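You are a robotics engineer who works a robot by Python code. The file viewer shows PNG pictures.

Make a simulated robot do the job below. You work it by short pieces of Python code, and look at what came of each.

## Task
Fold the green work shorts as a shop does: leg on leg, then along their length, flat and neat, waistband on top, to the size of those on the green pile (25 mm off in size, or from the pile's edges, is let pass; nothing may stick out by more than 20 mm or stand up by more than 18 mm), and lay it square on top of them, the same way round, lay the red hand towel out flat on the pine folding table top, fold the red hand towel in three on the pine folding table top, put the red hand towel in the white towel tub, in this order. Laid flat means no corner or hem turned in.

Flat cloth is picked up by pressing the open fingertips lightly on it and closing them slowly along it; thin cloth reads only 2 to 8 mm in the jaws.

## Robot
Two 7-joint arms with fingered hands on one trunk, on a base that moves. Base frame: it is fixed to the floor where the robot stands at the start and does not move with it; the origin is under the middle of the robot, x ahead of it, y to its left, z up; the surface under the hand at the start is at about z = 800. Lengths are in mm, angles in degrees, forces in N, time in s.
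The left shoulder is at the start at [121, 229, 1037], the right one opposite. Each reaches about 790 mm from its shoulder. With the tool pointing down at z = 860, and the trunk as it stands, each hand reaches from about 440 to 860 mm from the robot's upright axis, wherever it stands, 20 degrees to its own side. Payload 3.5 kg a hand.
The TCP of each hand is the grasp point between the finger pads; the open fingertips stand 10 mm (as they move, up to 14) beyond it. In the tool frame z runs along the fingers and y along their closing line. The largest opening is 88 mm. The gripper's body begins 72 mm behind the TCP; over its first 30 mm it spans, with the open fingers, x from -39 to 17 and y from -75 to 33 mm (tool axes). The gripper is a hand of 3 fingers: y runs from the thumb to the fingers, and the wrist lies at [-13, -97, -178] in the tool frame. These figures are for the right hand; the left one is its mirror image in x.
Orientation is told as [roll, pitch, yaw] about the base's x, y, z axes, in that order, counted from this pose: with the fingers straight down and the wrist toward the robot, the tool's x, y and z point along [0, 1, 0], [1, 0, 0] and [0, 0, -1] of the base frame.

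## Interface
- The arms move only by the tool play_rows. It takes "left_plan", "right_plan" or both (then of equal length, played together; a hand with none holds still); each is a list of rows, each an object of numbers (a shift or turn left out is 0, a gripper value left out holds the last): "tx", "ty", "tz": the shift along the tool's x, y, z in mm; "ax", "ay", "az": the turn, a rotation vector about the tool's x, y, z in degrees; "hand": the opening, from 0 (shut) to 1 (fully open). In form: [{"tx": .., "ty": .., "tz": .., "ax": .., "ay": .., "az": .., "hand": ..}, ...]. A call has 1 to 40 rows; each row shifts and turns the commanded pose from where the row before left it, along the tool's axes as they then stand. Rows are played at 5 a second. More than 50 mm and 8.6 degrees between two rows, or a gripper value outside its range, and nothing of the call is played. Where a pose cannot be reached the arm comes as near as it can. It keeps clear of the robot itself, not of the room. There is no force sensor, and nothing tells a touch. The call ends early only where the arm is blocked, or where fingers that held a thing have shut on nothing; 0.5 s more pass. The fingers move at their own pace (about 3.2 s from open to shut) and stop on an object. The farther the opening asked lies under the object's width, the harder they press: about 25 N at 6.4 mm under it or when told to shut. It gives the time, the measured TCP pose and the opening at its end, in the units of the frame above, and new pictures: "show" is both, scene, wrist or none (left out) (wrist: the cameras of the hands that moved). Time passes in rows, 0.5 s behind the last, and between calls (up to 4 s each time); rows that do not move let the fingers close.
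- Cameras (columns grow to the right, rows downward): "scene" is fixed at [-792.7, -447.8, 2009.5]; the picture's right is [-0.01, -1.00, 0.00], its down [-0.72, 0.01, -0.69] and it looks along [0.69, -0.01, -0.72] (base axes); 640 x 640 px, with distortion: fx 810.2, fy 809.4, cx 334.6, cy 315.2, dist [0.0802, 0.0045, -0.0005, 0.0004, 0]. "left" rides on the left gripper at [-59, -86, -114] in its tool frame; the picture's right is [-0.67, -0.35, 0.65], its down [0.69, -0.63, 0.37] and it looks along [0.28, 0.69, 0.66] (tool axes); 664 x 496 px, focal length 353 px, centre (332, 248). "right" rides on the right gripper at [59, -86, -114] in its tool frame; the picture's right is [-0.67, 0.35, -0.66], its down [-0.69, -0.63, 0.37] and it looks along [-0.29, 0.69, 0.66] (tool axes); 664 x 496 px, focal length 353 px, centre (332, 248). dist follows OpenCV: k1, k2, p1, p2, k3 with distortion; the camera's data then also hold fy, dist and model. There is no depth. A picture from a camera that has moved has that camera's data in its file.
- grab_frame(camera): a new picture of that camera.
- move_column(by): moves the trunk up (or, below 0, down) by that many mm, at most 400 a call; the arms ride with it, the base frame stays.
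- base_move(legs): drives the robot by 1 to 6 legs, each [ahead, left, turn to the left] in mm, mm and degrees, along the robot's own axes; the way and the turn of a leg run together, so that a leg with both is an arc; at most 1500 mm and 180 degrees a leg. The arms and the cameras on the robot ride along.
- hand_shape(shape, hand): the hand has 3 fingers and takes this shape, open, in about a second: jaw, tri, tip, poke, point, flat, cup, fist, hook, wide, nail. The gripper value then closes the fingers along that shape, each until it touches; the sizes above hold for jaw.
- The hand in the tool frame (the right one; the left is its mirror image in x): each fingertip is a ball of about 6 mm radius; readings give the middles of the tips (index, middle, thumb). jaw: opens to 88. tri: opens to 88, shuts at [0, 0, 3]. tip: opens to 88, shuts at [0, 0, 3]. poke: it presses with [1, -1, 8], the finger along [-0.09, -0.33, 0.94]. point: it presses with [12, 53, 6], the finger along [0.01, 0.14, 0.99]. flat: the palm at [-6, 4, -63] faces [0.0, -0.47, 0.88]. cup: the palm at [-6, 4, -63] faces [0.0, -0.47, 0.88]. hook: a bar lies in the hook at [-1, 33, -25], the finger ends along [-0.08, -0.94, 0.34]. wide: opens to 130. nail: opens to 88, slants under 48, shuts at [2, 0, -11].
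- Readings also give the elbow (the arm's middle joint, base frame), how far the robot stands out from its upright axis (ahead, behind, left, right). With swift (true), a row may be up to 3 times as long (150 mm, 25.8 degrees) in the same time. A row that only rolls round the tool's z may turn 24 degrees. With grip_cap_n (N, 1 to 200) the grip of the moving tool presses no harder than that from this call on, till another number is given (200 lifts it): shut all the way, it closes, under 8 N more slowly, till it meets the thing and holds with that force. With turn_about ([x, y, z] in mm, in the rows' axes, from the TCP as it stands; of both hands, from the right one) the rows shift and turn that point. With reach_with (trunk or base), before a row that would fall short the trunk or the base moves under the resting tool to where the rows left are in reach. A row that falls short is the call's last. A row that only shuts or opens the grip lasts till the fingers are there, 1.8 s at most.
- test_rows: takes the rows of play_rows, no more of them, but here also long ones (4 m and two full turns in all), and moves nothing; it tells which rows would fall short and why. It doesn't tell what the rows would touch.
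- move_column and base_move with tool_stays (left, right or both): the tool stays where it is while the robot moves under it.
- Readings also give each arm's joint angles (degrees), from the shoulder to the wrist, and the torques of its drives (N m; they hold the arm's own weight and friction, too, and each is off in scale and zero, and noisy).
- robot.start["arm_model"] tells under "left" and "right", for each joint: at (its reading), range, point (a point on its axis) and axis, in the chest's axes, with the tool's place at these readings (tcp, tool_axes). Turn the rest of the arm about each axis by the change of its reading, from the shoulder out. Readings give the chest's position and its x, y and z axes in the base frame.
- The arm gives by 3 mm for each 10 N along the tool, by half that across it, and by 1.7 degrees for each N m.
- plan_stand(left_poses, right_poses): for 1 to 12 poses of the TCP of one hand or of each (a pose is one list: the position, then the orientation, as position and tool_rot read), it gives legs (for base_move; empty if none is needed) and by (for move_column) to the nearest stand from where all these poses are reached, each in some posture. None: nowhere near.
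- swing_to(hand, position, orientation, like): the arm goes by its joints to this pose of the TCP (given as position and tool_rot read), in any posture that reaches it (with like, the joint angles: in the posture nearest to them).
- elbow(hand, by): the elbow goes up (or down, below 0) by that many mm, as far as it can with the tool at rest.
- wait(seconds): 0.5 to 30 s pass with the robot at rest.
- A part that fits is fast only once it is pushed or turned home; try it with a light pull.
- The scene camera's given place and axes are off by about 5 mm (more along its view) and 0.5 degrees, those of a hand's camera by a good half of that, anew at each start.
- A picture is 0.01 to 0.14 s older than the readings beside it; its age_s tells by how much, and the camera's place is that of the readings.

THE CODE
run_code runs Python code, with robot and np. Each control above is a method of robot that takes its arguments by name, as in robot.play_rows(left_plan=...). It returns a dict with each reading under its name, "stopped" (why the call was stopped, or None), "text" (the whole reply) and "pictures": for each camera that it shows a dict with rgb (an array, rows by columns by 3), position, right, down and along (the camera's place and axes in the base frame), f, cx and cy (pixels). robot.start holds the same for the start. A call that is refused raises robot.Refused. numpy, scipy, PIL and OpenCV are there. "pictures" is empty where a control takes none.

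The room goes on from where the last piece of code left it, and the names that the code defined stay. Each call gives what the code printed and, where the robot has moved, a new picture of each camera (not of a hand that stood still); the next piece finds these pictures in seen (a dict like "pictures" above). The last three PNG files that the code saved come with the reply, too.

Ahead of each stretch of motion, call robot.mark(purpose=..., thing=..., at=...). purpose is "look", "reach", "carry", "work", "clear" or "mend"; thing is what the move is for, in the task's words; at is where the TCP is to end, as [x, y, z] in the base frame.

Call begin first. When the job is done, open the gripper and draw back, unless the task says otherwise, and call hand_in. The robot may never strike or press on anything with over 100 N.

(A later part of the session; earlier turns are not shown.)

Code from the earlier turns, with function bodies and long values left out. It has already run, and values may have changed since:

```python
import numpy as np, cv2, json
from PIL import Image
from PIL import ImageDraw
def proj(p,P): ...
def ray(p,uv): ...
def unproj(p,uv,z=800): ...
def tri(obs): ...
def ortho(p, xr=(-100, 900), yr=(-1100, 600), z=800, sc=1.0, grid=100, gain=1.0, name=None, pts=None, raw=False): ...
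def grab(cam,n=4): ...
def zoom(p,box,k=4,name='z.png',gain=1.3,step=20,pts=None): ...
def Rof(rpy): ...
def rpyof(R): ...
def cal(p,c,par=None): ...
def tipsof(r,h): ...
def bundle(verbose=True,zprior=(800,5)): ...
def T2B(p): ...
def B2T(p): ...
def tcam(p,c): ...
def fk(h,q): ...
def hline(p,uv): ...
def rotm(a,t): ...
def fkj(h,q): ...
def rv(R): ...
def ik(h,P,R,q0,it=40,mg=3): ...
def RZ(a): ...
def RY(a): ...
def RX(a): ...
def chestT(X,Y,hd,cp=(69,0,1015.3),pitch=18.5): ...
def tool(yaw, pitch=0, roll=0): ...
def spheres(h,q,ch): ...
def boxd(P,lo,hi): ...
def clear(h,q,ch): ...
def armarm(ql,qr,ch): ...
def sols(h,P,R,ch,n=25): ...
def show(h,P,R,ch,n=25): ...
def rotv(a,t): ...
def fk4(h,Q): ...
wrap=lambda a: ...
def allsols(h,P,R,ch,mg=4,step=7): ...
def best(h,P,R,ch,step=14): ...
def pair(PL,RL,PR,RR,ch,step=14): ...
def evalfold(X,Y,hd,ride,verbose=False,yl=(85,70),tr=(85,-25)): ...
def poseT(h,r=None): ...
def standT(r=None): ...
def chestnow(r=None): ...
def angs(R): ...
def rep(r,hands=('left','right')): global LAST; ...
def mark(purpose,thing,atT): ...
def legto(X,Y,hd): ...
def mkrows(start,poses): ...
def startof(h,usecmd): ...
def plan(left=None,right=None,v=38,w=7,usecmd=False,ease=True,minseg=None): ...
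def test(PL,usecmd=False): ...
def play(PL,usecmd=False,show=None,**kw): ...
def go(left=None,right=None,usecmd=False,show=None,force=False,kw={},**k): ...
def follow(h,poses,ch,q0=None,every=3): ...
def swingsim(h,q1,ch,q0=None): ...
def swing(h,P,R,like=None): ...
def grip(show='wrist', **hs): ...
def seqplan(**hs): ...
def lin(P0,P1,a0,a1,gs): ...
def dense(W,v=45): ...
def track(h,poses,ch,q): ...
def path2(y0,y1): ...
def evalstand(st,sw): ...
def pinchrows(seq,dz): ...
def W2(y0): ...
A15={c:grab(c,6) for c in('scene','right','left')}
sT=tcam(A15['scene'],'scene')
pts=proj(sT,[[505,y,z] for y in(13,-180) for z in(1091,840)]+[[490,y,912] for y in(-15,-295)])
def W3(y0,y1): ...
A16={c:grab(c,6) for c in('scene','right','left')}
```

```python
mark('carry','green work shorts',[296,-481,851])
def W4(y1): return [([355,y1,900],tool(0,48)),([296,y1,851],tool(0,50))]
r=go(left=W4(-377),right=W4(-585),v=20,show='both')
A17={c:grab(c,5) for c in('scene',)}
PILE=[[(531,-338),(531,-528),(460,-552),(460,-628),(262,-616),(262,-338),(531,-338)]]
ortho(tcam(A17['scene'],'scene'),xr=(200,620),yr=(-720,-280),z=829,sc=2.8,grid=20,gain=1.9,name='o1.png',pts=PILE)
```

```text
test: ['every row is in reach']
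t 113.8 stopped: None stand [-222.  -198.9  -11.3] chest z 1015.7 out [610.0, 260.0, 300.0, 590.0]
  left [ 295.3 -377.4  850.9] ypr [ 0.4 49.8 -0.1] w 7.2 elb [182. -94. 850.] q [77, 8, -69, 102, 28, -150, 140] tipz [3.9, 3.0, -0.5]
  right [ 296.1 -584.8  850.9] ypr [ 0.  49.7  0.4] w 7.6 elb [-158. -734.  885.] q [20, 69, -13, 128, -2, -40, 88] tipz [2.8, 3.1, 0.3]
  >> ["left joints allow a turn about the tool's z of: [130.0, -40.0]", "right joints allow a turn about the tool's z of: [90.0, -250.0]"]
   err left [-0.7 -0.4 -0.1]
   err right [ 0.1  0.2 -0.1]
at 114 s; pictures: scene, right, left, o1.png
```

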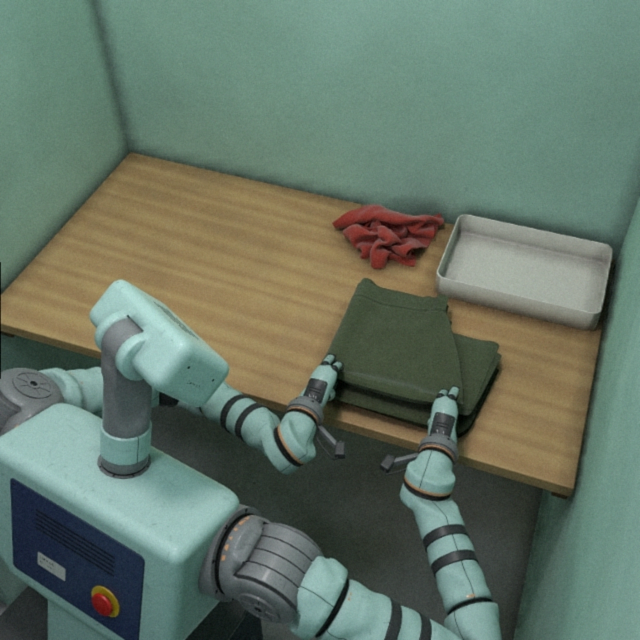

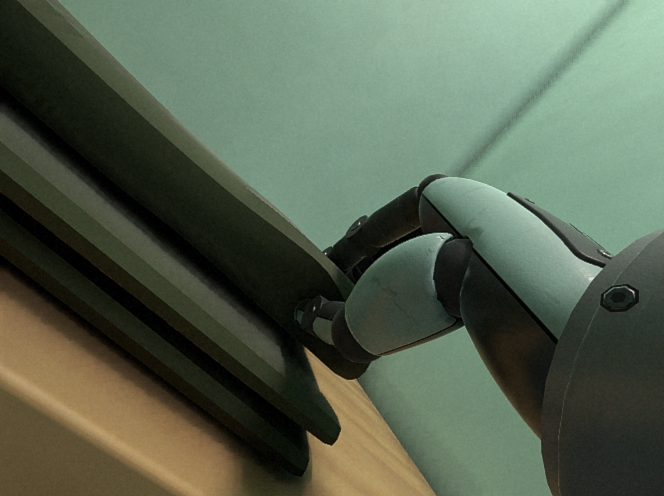

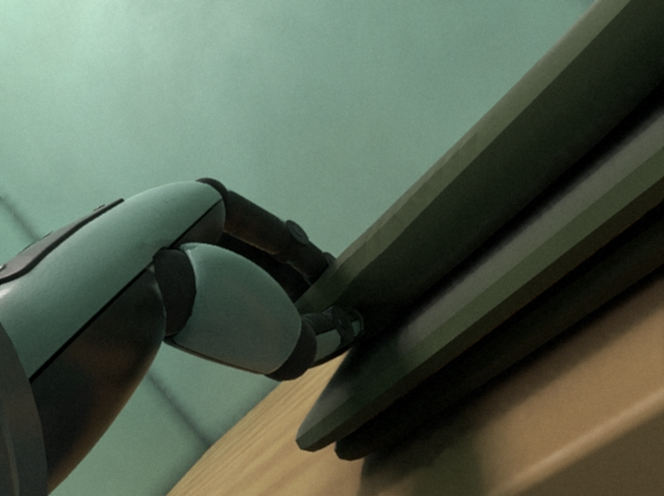

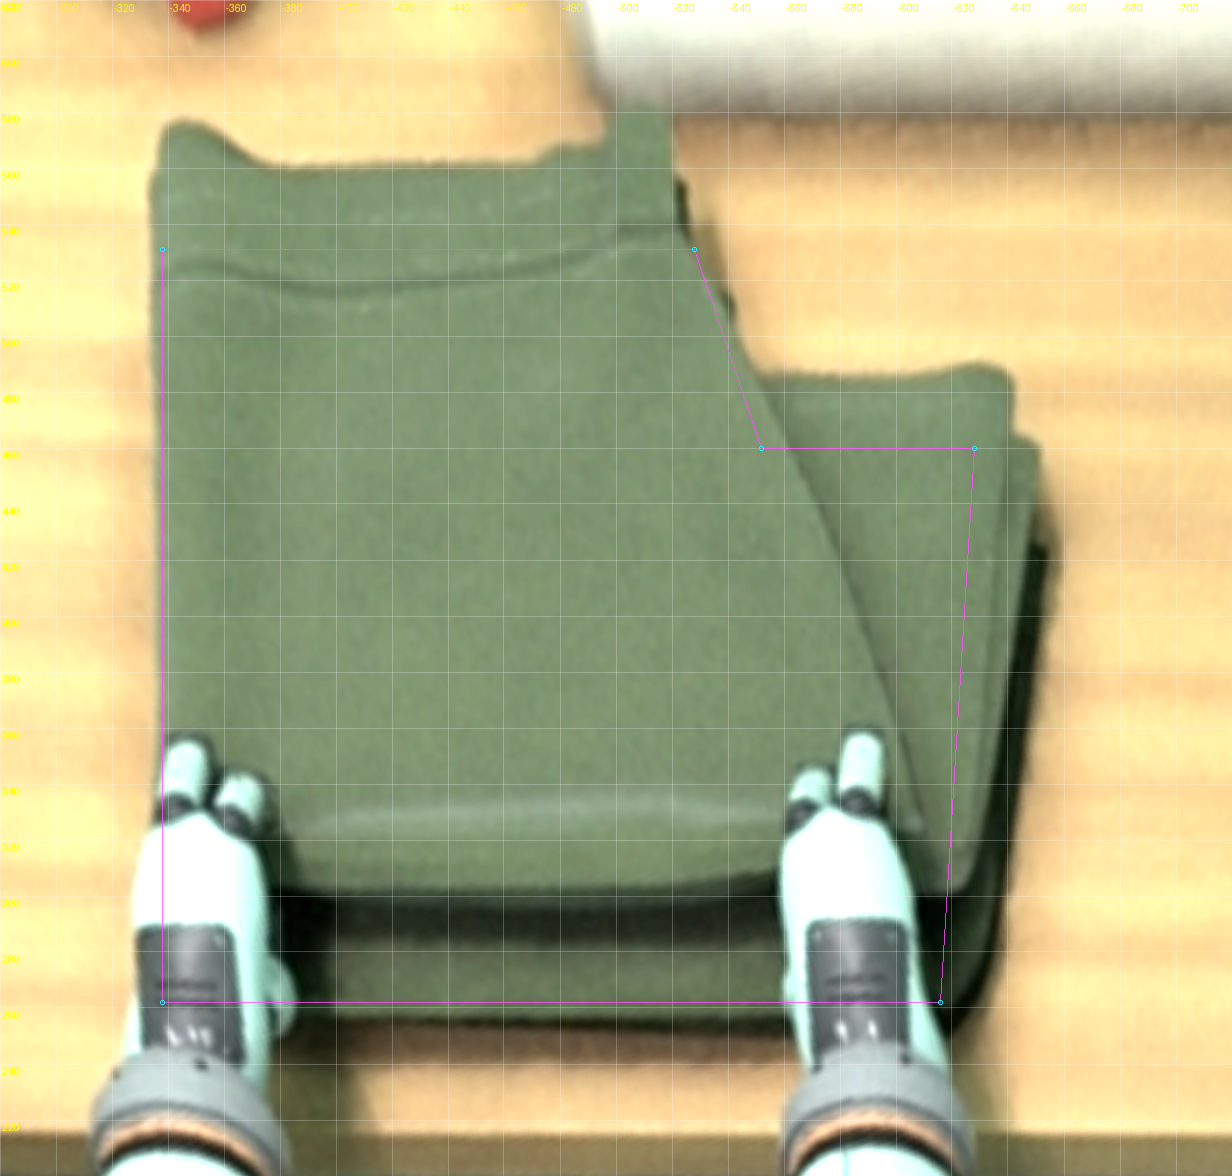

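```python
mark('carry','green work shorts',[274,-481,843])
r=go(left=[([274,-377,843],tool(0,53))],right=[([274,-585,843],tool(0,53))],v=7,show='both')
A18={c:grab(c,5) for c in('scene',)}
ortho(tcam(A18['scene'],'scene'),xr=(200,620),yr=(-720,-280),z=830,sc=2.8,grid=20,gain=1.9,name='o1.png',pts=PILE)
```

```text
test: ['every row is in reach']
t 115.1 stopped: None stand [-221.9 -198.9  -11.3] chest z 1015.9 out [580.0, 260.0, 310.0, 580.0]
  left [ 274.6 -377.   843.3] ypr [ 0.1 53.4 -0.2] w 7.2 elb [164. -94. 827.] q [72, 6, -71, 102, 17, -149, 137] tipz [3.9, 3.0, 0.8]
  right [ 274.7 -584.6  843.4] ypr [-0.2 53.3  0. ] w 7.6 elb [-188. -719.  859.] q [12, 63, -8, 130, -12, -36, 88] tipz [2.8, 3.1, 0.3]
  >> ["left joints allow a turn about the tool's z of: [190.0, -40.0]", "right joints allow a turn about the tool's z of: [90.0, -240.0]"]
   err left [ 0.6 -0.   0.3]
   err right [0.7 0.4 0.4]
at 115 s; pictures: scene, right, left, o1.png
```

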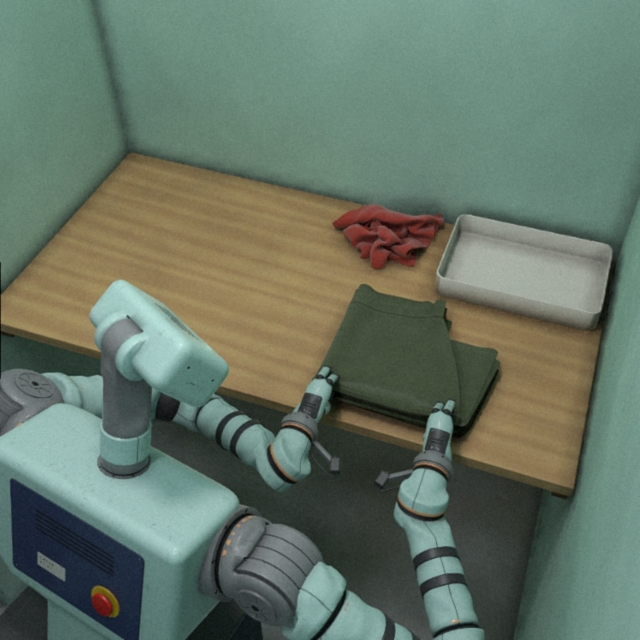

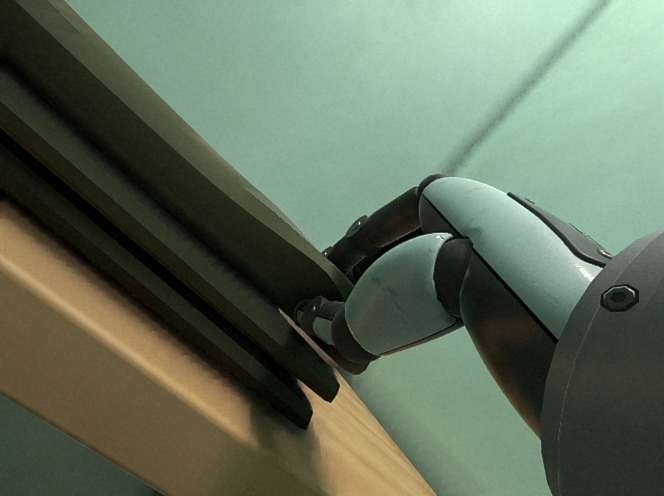

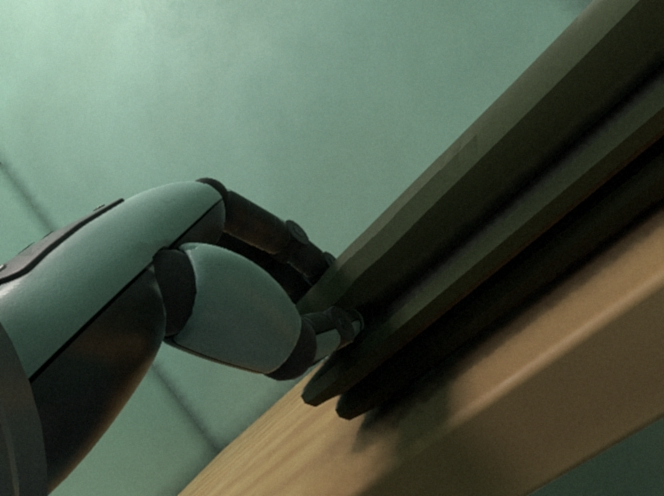

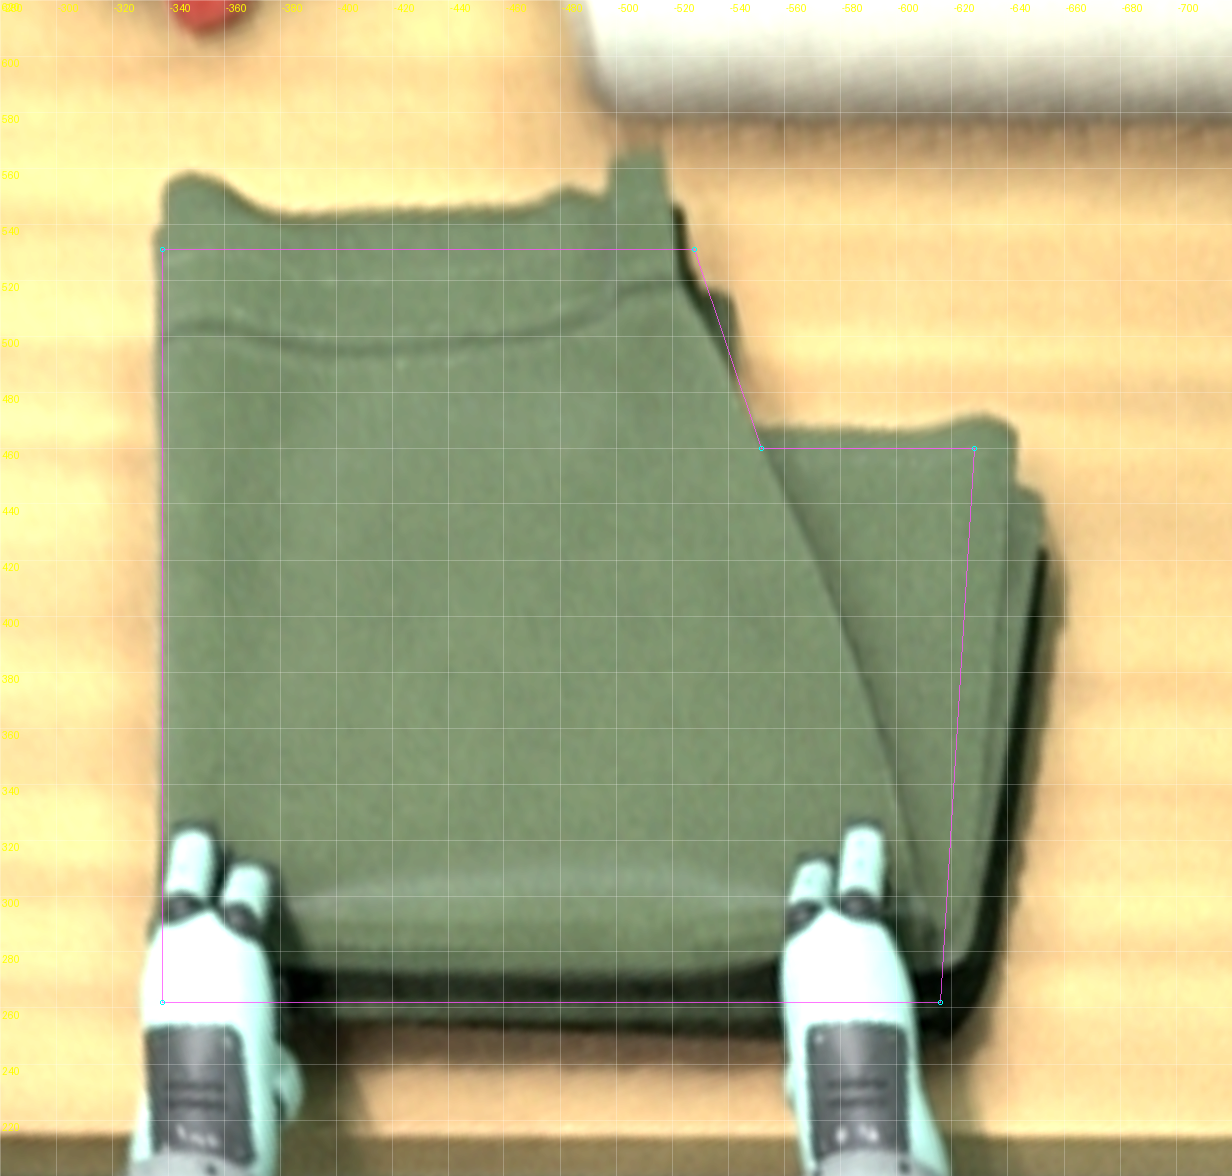

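```python
mark('clear','green work shorts',[215,-481,850])
def rel(y): return lin([274.6,y,843.4],[271,y,846],(0,53,0),(0,53,0),[.15,.22,.29])+lin([271,y,846],[215,y,848],(0,53,0),(0,50,0),[.34,.39,.44,.49,.54,.6])
PL=seqplan(left=rel(-377),right=rel(-585))
if test(PL): r=play(PL,show='both')
A19={c:grab(c,6) for c in('scene','left','right')}
ortho(tcam(A19['scene'],'scene'),xr=(200,620),yr=(-720,-280),z=830,sc=2.8,grid=20,gain=1.9,name='o1.png',pts=PILE)
```

```text
test: ['every row is in reach']
t 118.1 stopped: None stand [-222.1 -198.9  -11.3] chest z 1015.3 out [540.0, 260.0, 310.0, 600.0]
  left [ 214.6 -377.5  848. ] ypr [-0.1 49.9 -0.1] w 51.5 elb [ 115. -113.  790.] q [63, -3, -69, 107, 10, -154, 129] tipz [2.7, 2.9, 3.5]
  right [ 215.4 -582.9  847.1] ypr [ 0.1 50.1 -0.3] w 50.8 elb [-241. -726.  892.] q [-3, 68, 1, 140, -10, -38, 91] tipz [3.0, 1.9, 1.6]
  >> ["left joints allow a turn about the tool's z of: [210.0, -20.0]", "right joints allow a turn about the tool's z of: [20.0, -230.0]"]
   err left [-0.4 -0.5  0. ]
   err right [ 0.4  2.1 -0.9]
at 118 s; pictures: scene, right, left, o1.png
```

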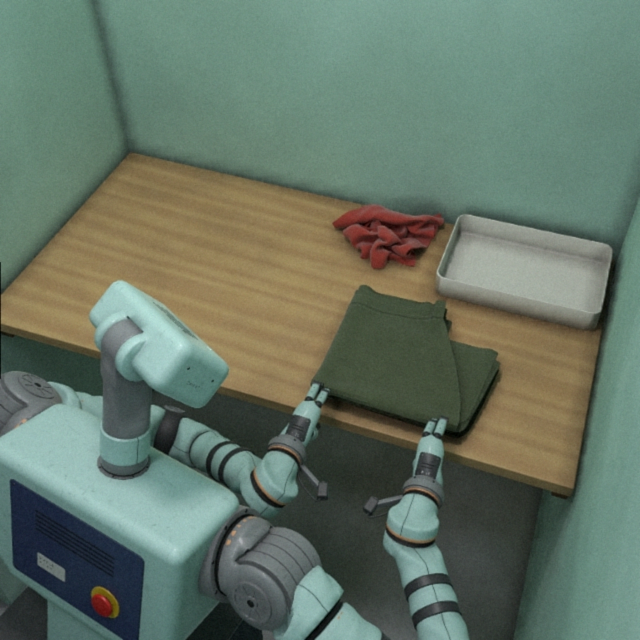

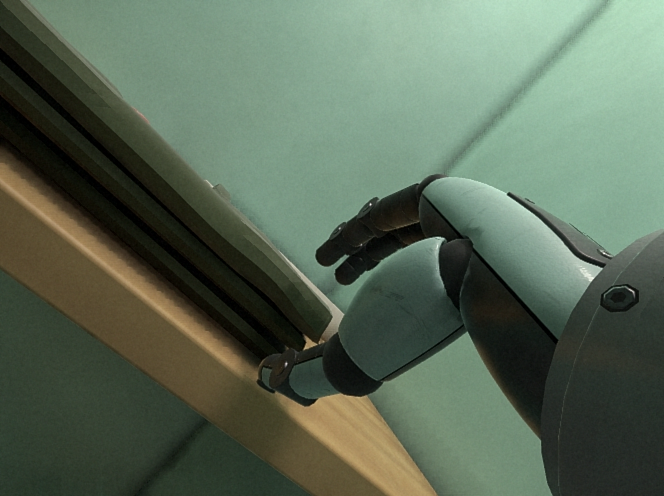

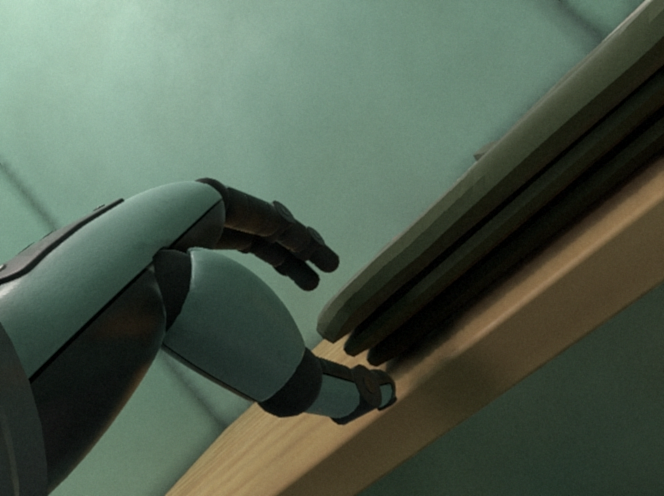

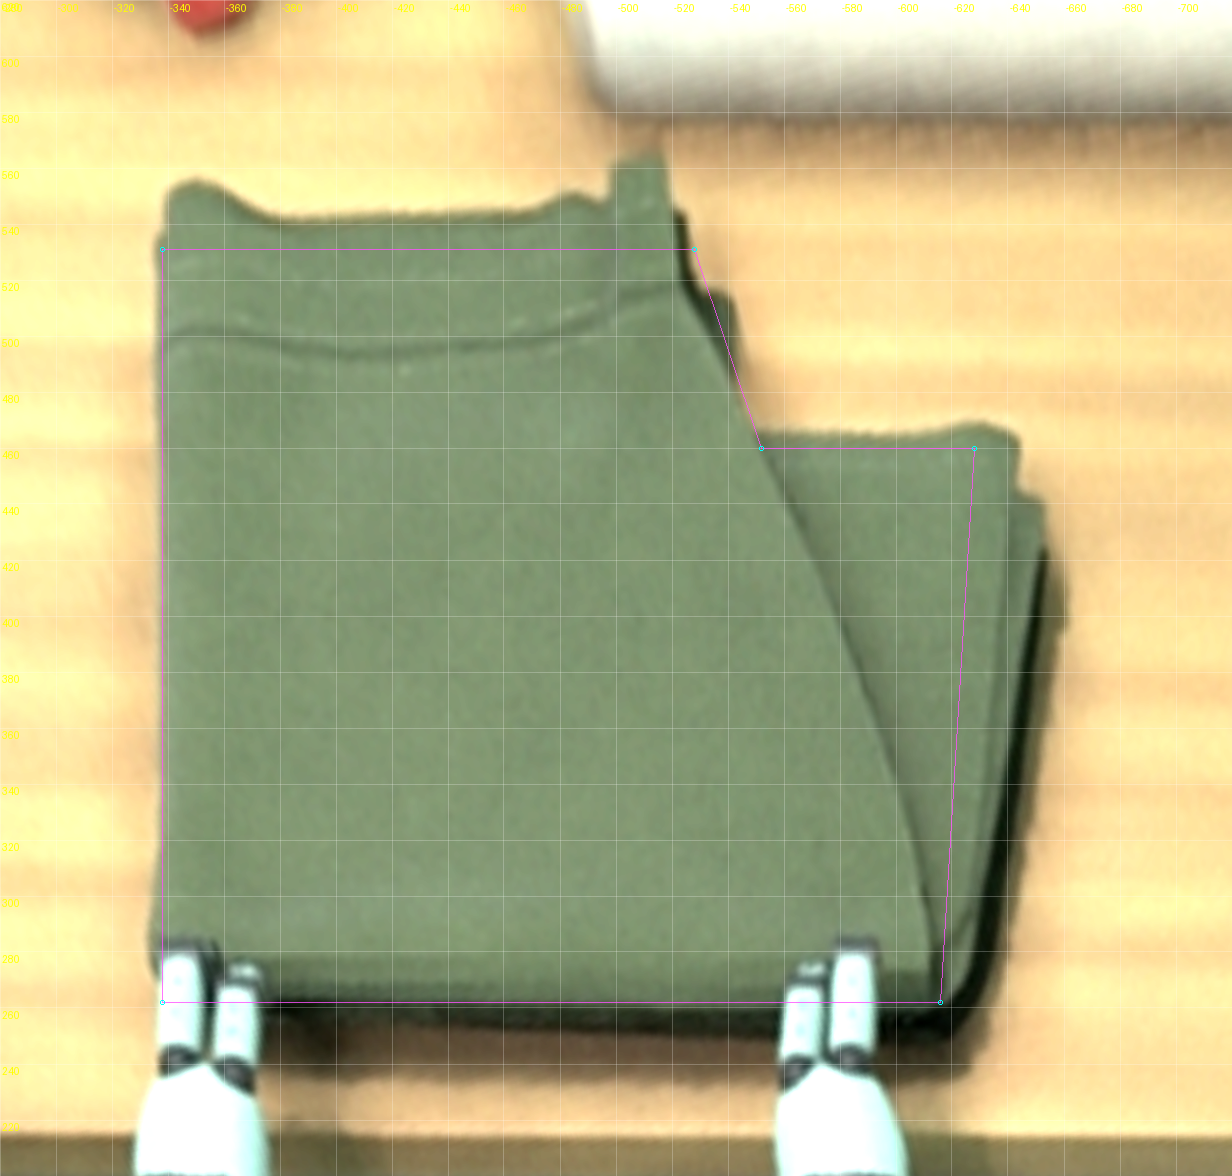

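```python
zoom(A19['left'],(300,60,620,380),4,'z1.png',2.6,step=20)
zoom(A19['right'],(60,60,380,400),4,'z2.png',2.6,step=20)
lT,rT,sT=[tcam(A19[c],c) for c in('left','right','scene')]
print(lT['position'],rT['position'])
u=proj(sT,[564,-508,830]);print(u,tri([(lT,(477.5,155)),(rT,(217,184)),(sT,tuple(u))]))
def atX(p,uv,X):
    d=ray(p,uv);return p['position']+d*(X-p['position'][0])/d[0]
```

```text
[  74.00220488 -438.12593733  856.74629963] [  68.02547505 -526.12269965  853.6119107 ]
[441.13421031 300.04604278] (array([ 534.54725096, -507.61596841,  859.94728357]), [array([-0.8,  0.7]), array([3.6, 3.9]), array([-2.6, -0.5])])
at 118 s; pictures: z1.png, z2.png
```

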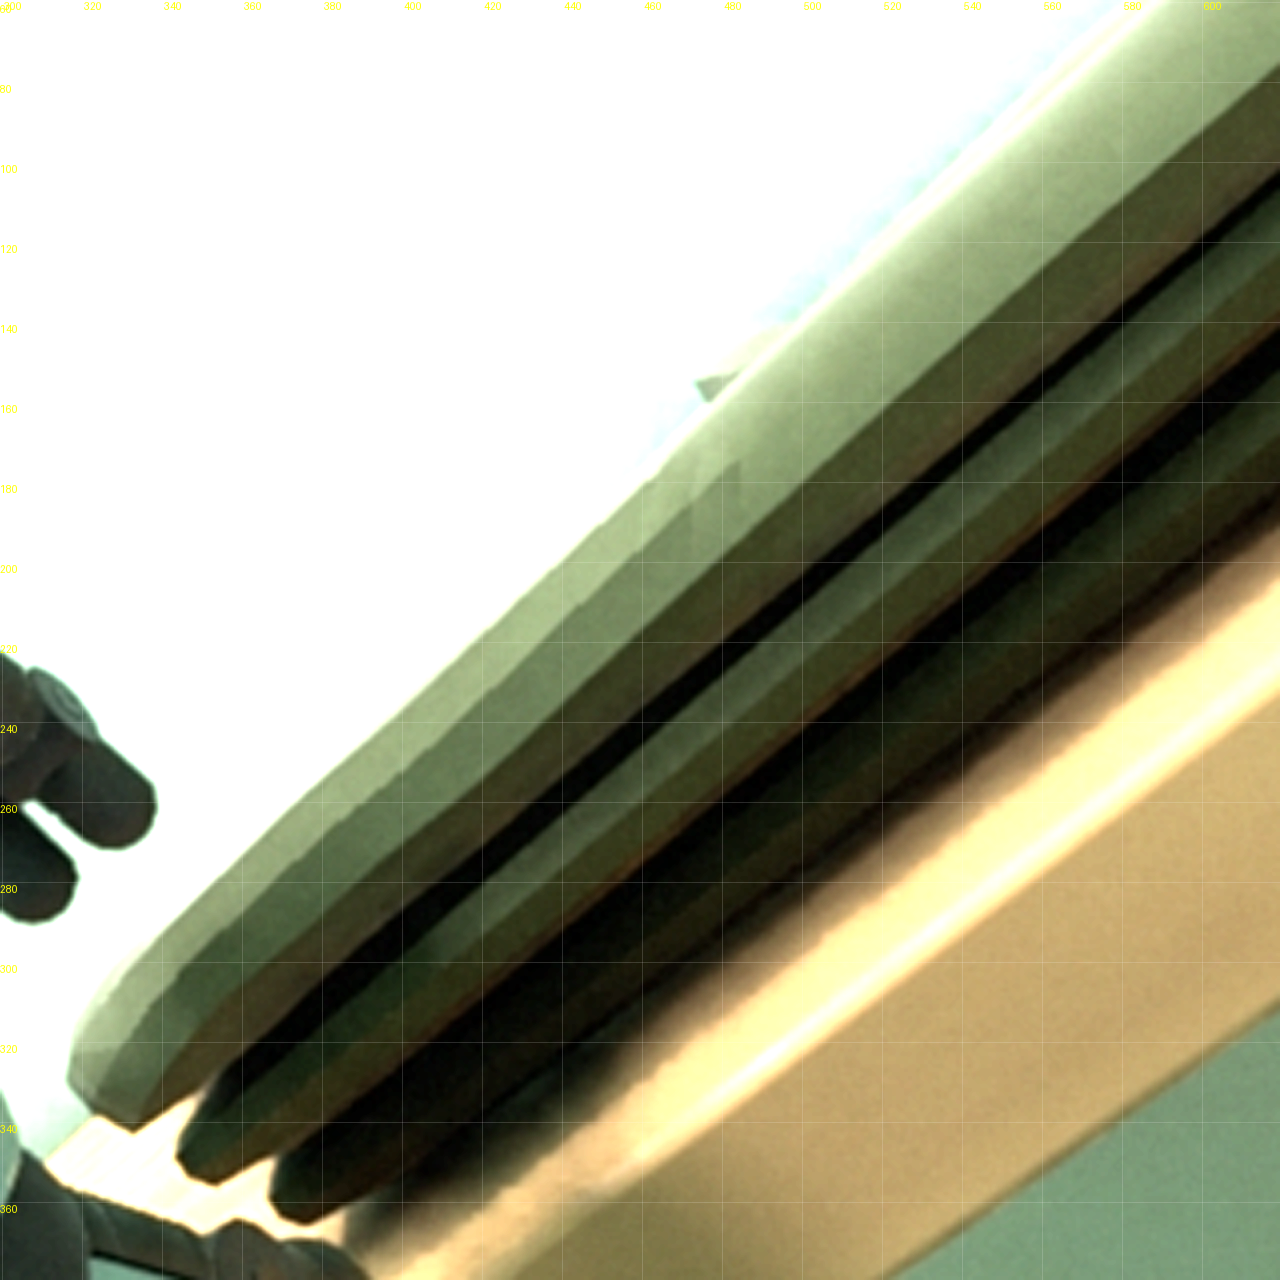

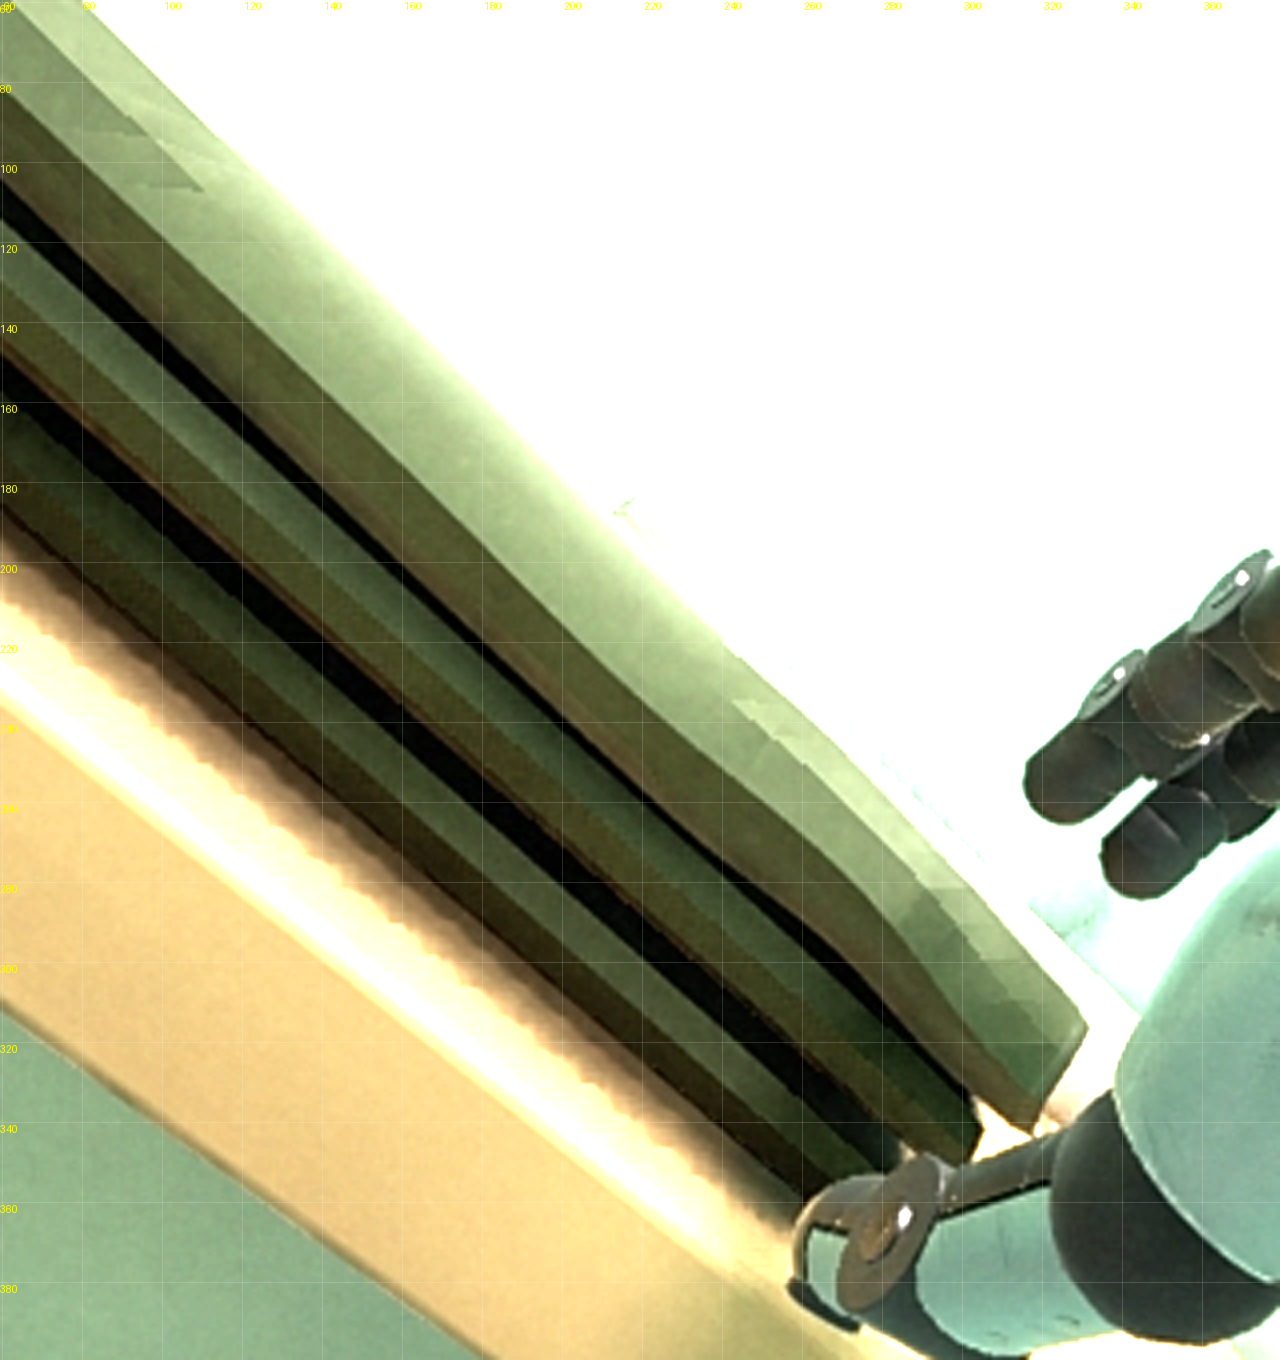

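```python
def front(p,X,yr,zr,sc=4,gain=2.2,grid=10):
    ys=yr[1]-(np.arange(int((yr[1]-yr[0])*sc))+.5)/sc;zs=zr[1]-(np.arange(int((zr[1]-zr[0])*sc))+.5)/sc
    Y,Z=np.meshgrid(ys,zs);uv=np.nan_to_num(proj(p,np.stack([np.full_like(Y,X),Y,Z],-1)),nan=-9).astype(np.float32)
    o=cv2.remap(p['rgb'],uv[...,0],uv[...,1],cv2.INTER_CUBIC);o=(255*np.clip(o/255.*gain,0,1)**.7).astype(np.uint8)
    im=Image.fromarray(o);d=ImageDraw.Draw(im,'RGBA')
    for z in range(int(np.ceil(zr[0]/grid)*grid),zr[1],grid):
        r=(zr[1]-z)*sc;d.line([(0,r),(im.size[0],r)],fill=(255,255,255,70));d.text((1,r),str(z),fill=(255,0,0,255))
    for y in range(int(np.ceil(yr[0]/50)*50),yr[1],50):
        c=(yr[1]-y)*sc;d.line([(c,0),(c,im.size[1])],fill=(255,255,255,50));d.text((c+1,0),str(y),fill=(255,0,0,255))
    return im
def vstack(ims,name):
    W=max(i.size[0] for i in ims);o=Image.new('RGB',(W,sum(i.size[1] for i in ims)));y=0
    for i in ims:o.paste(i,(0,y));y+=i.size[1]
    o.save(name)
vstack([front(p,X,(-660,-310),(785,880),gain=1.5) for X in(270,520) for p in(lT,rT)],'f.png')
```

```text
at 118 s; pictures: f.png
```

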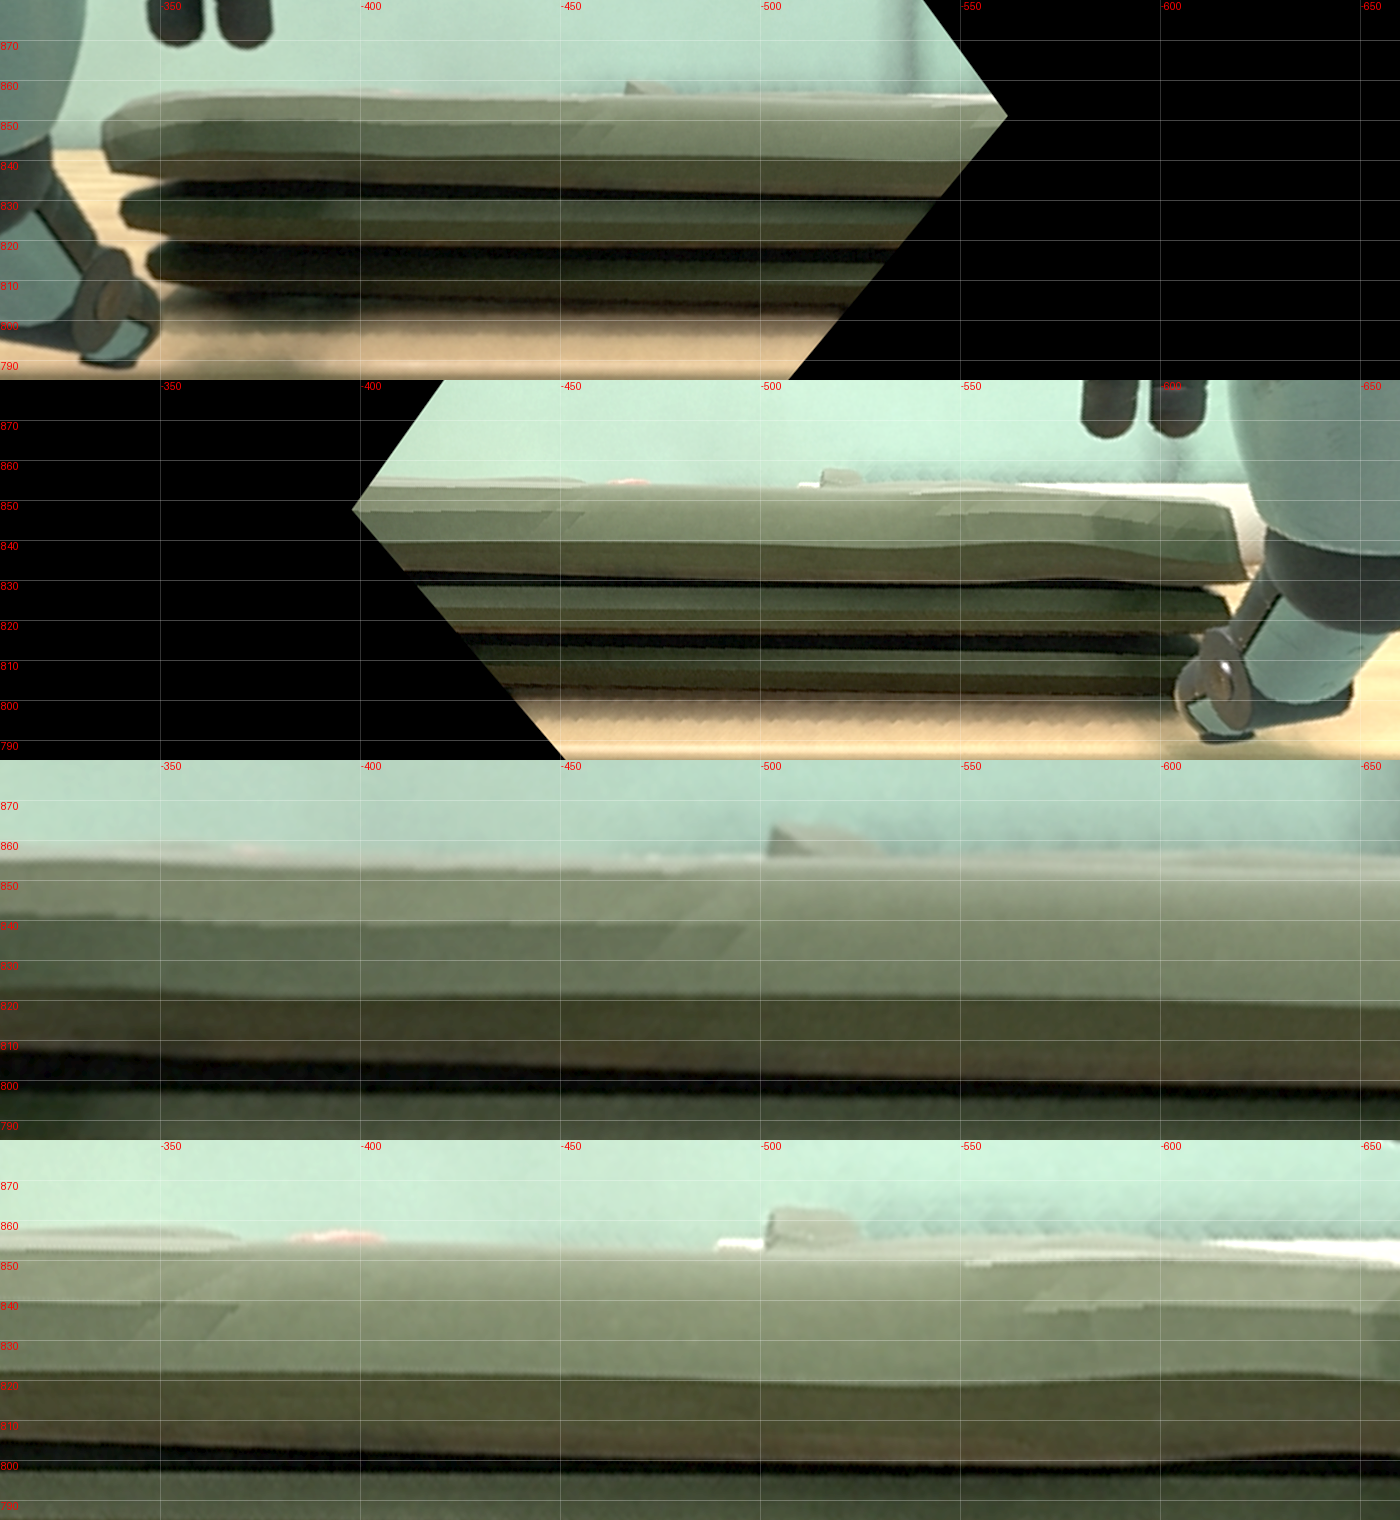

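```python
ch=chestnow()
LW=[([235,-370,905],tool(-5,45),0),([380,-358,950],tool(-18,30)),([505,-354,900],tool(-30,8)),([515,-354,880],tool(-30,6))]
RW=[([235,-575,905],tool(0,45),0),([380,-540,950],tool(-3,30)),([505,-513,900],tool(-5,8)),([516,-512,885],tool(-5,6))]
PL=plan(left=LW,right=RW,v=38)
follow('left',PL['left'],ch,every=1);follow('right',PL['right'],ch,every=2);test(PL)
```

```text
0 [ 219. -375.  868.] [  65.   -2.  -66.  110.   13. -153.  126.] 0 [ 123. -115.  797.] [308.  55.  48.]
1 [ 229. -371.  897.] [  68.   -1.  -61.  114.   18. -153.  121.] 0 [ 136. -116.  809.] [309.  42.  47.]
2 [ 249. -368.  916.] [  70.    1.  -55.  116.   24. -150.  116.] 0 [ 153. -111.  823.] [309.  27.  58.]
3 [ 280. -364.  931.] [  74.    6.  -49.  116.   31. -144.  111.] 0 [177. -98. 844.] [310.  13.  79.]
4 [ 318. -362.  942.] [  79.   12.  -45.  113.   38. -135.  107.] 0 [203. -77. 871.] [310.  17.  94.]
5 [ 357. -359.  949.] [  83.   19.  -43.  108.   43. -124.  101.] 0 [223. -54. 899.] [311.  40. 106.]
6 [ 392. -357.  949.] [  86.   23.  -41.  102.   48. -113.   94.] 0 [234. -39. 922.] [311.  62. 113.]
7 [ 429. -356.  942.] [  89.   25.  -41.   92.   53. -102.   83.] 0 [241. -34. 941.] [312.  81. 115.]
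8 [ 465. -355.  928.] [ 92.  25. -40.  79.  58. -93.  71.] 0 [244. -38. 956.] [312.  96. 112.]
9 [ 495. -354.  909.] [ 95.  23. -40.  65.  63. -86.  58.] 0 [244. -54. 970.] [312. 110. 106.]
10 [ 510. -354.  893.] [ 97.  21. -40.  55.  65. -82.  51.] 0 [242. -68. 977.] [312. 117.  99.]
11 [ 515. -354.  880.] [ 97.  20. -40.  51.  65. -80.  48.] 0 [240. -75. 976.] [313. 116.  97.]
0 [ 219. -581.  868.] [ -1.  74.   3. 141.  -2. -42.  92.] 0 [-227. -738.  917.] [ 41. 102. 188.]
2 [ 249. -571.  916.] [ 19. 100.  -9. 141.  13. -51. 112.] 0 [-163. -755. 1047.] [ 24. 133. 179.]
4 [ 318. -554.  942.] [ 58.  86. -32. 129.  45. -62.  87.] 0 [ -80. -750. 1006.] [ 29. 158. 202.]
6 [ 392. -537.  949.] [ 76.  71. -41. 111.  59. -72.  76.] 0 [   6. -716.  992.] [ 63. 174. 196.]
8 [ 464. -520.  926.] [ 88.  55. -48.  85.  70. -76.  64.] 0 [  79. -659.  995.] [120. 161. 164.]
10 [ 510. -512.  894.] [ 95.  43. -51.  60.  76. -76.  52.] 0 [ 123. -599. 1000.] [180. 135. 135.]
11 [ 516. -512.  885.] [ 96.  41. -51.  56.  76. -75.  50.] 0 [ 128. -590.  999.] [189. 126. 131.]
test: ['every row is in reach']
at 118 s; pictures: scene
```

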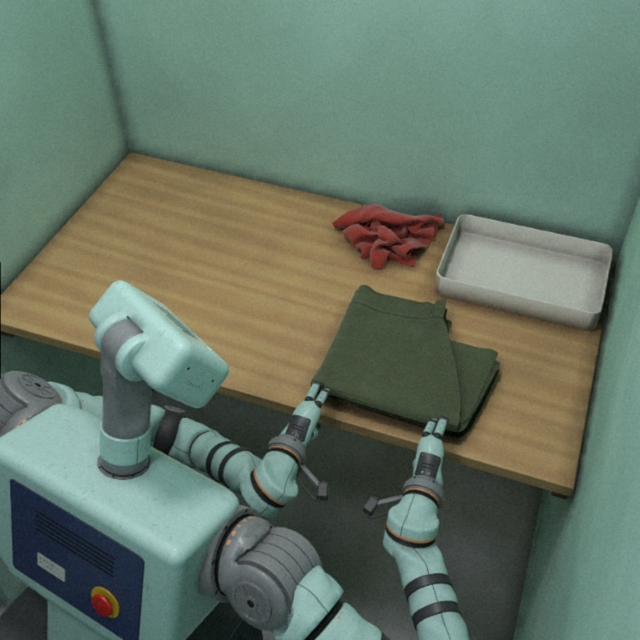

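```python
mark('work','green work shorts',[516,-512,835])
LW=[([232,-368,925],tool(-5,43),0),([380,-358,960],tool(-18,28)),([505,-354,902],tool(-30,8)),([515,-354,882],tool(-30,6))]
RW=[([245,-548,900],tool(0,48),0),([380,-528,945],tool(-3,30)),([505,-513,902],tool(-5,8)),([516,-512,885],tool(-5,6))]
r=go(left=LW,right=RW,v=38,show='both')
A20={c:grab(c,5) for c in('left','right')}
zoom(A20['right'],(140,230,420,496),4,'z1.png',2.2,step=20)
zoom(A20['left'],(280,200,664,496),3,'z2.png',2.2,step=20)
```

```text
test: ['every row is in reach']
t 121.6 stopped: None stand [-222.  -198.9  -11.3] chest z 1015.4 out [820.0, 260.0, 300.0, 390.0]
  left [ 516.1 -350.8  880.8] ypr [-30.2   6.    0.3] w 0.0 elb [239. -71. 970.] q [95, 20, -37, 54, 63, -83, 49] tipz [4.3, 2.8, 2.0]
  right [ 516.7 -511.2  885. ] ypr [-4.8  5.7  0.1] w 0.0 elb [ 127. -587.  987.] q [93, 39, -44, 57, 73, -80, 50] tipz [3.1, 2.8, 2.5]
  >> ["left joints allow a turn about the tool's z of: [40.0, -50.0]", "right joints allow a turn about the tool's z of: [60.0, -40.0]"]
   err left [ 1.1  3.2 -1.2]
   err right [0.7 0.8 0. ]
at 122 s; pictures: scene, right, left, z1.png, z2.png
```

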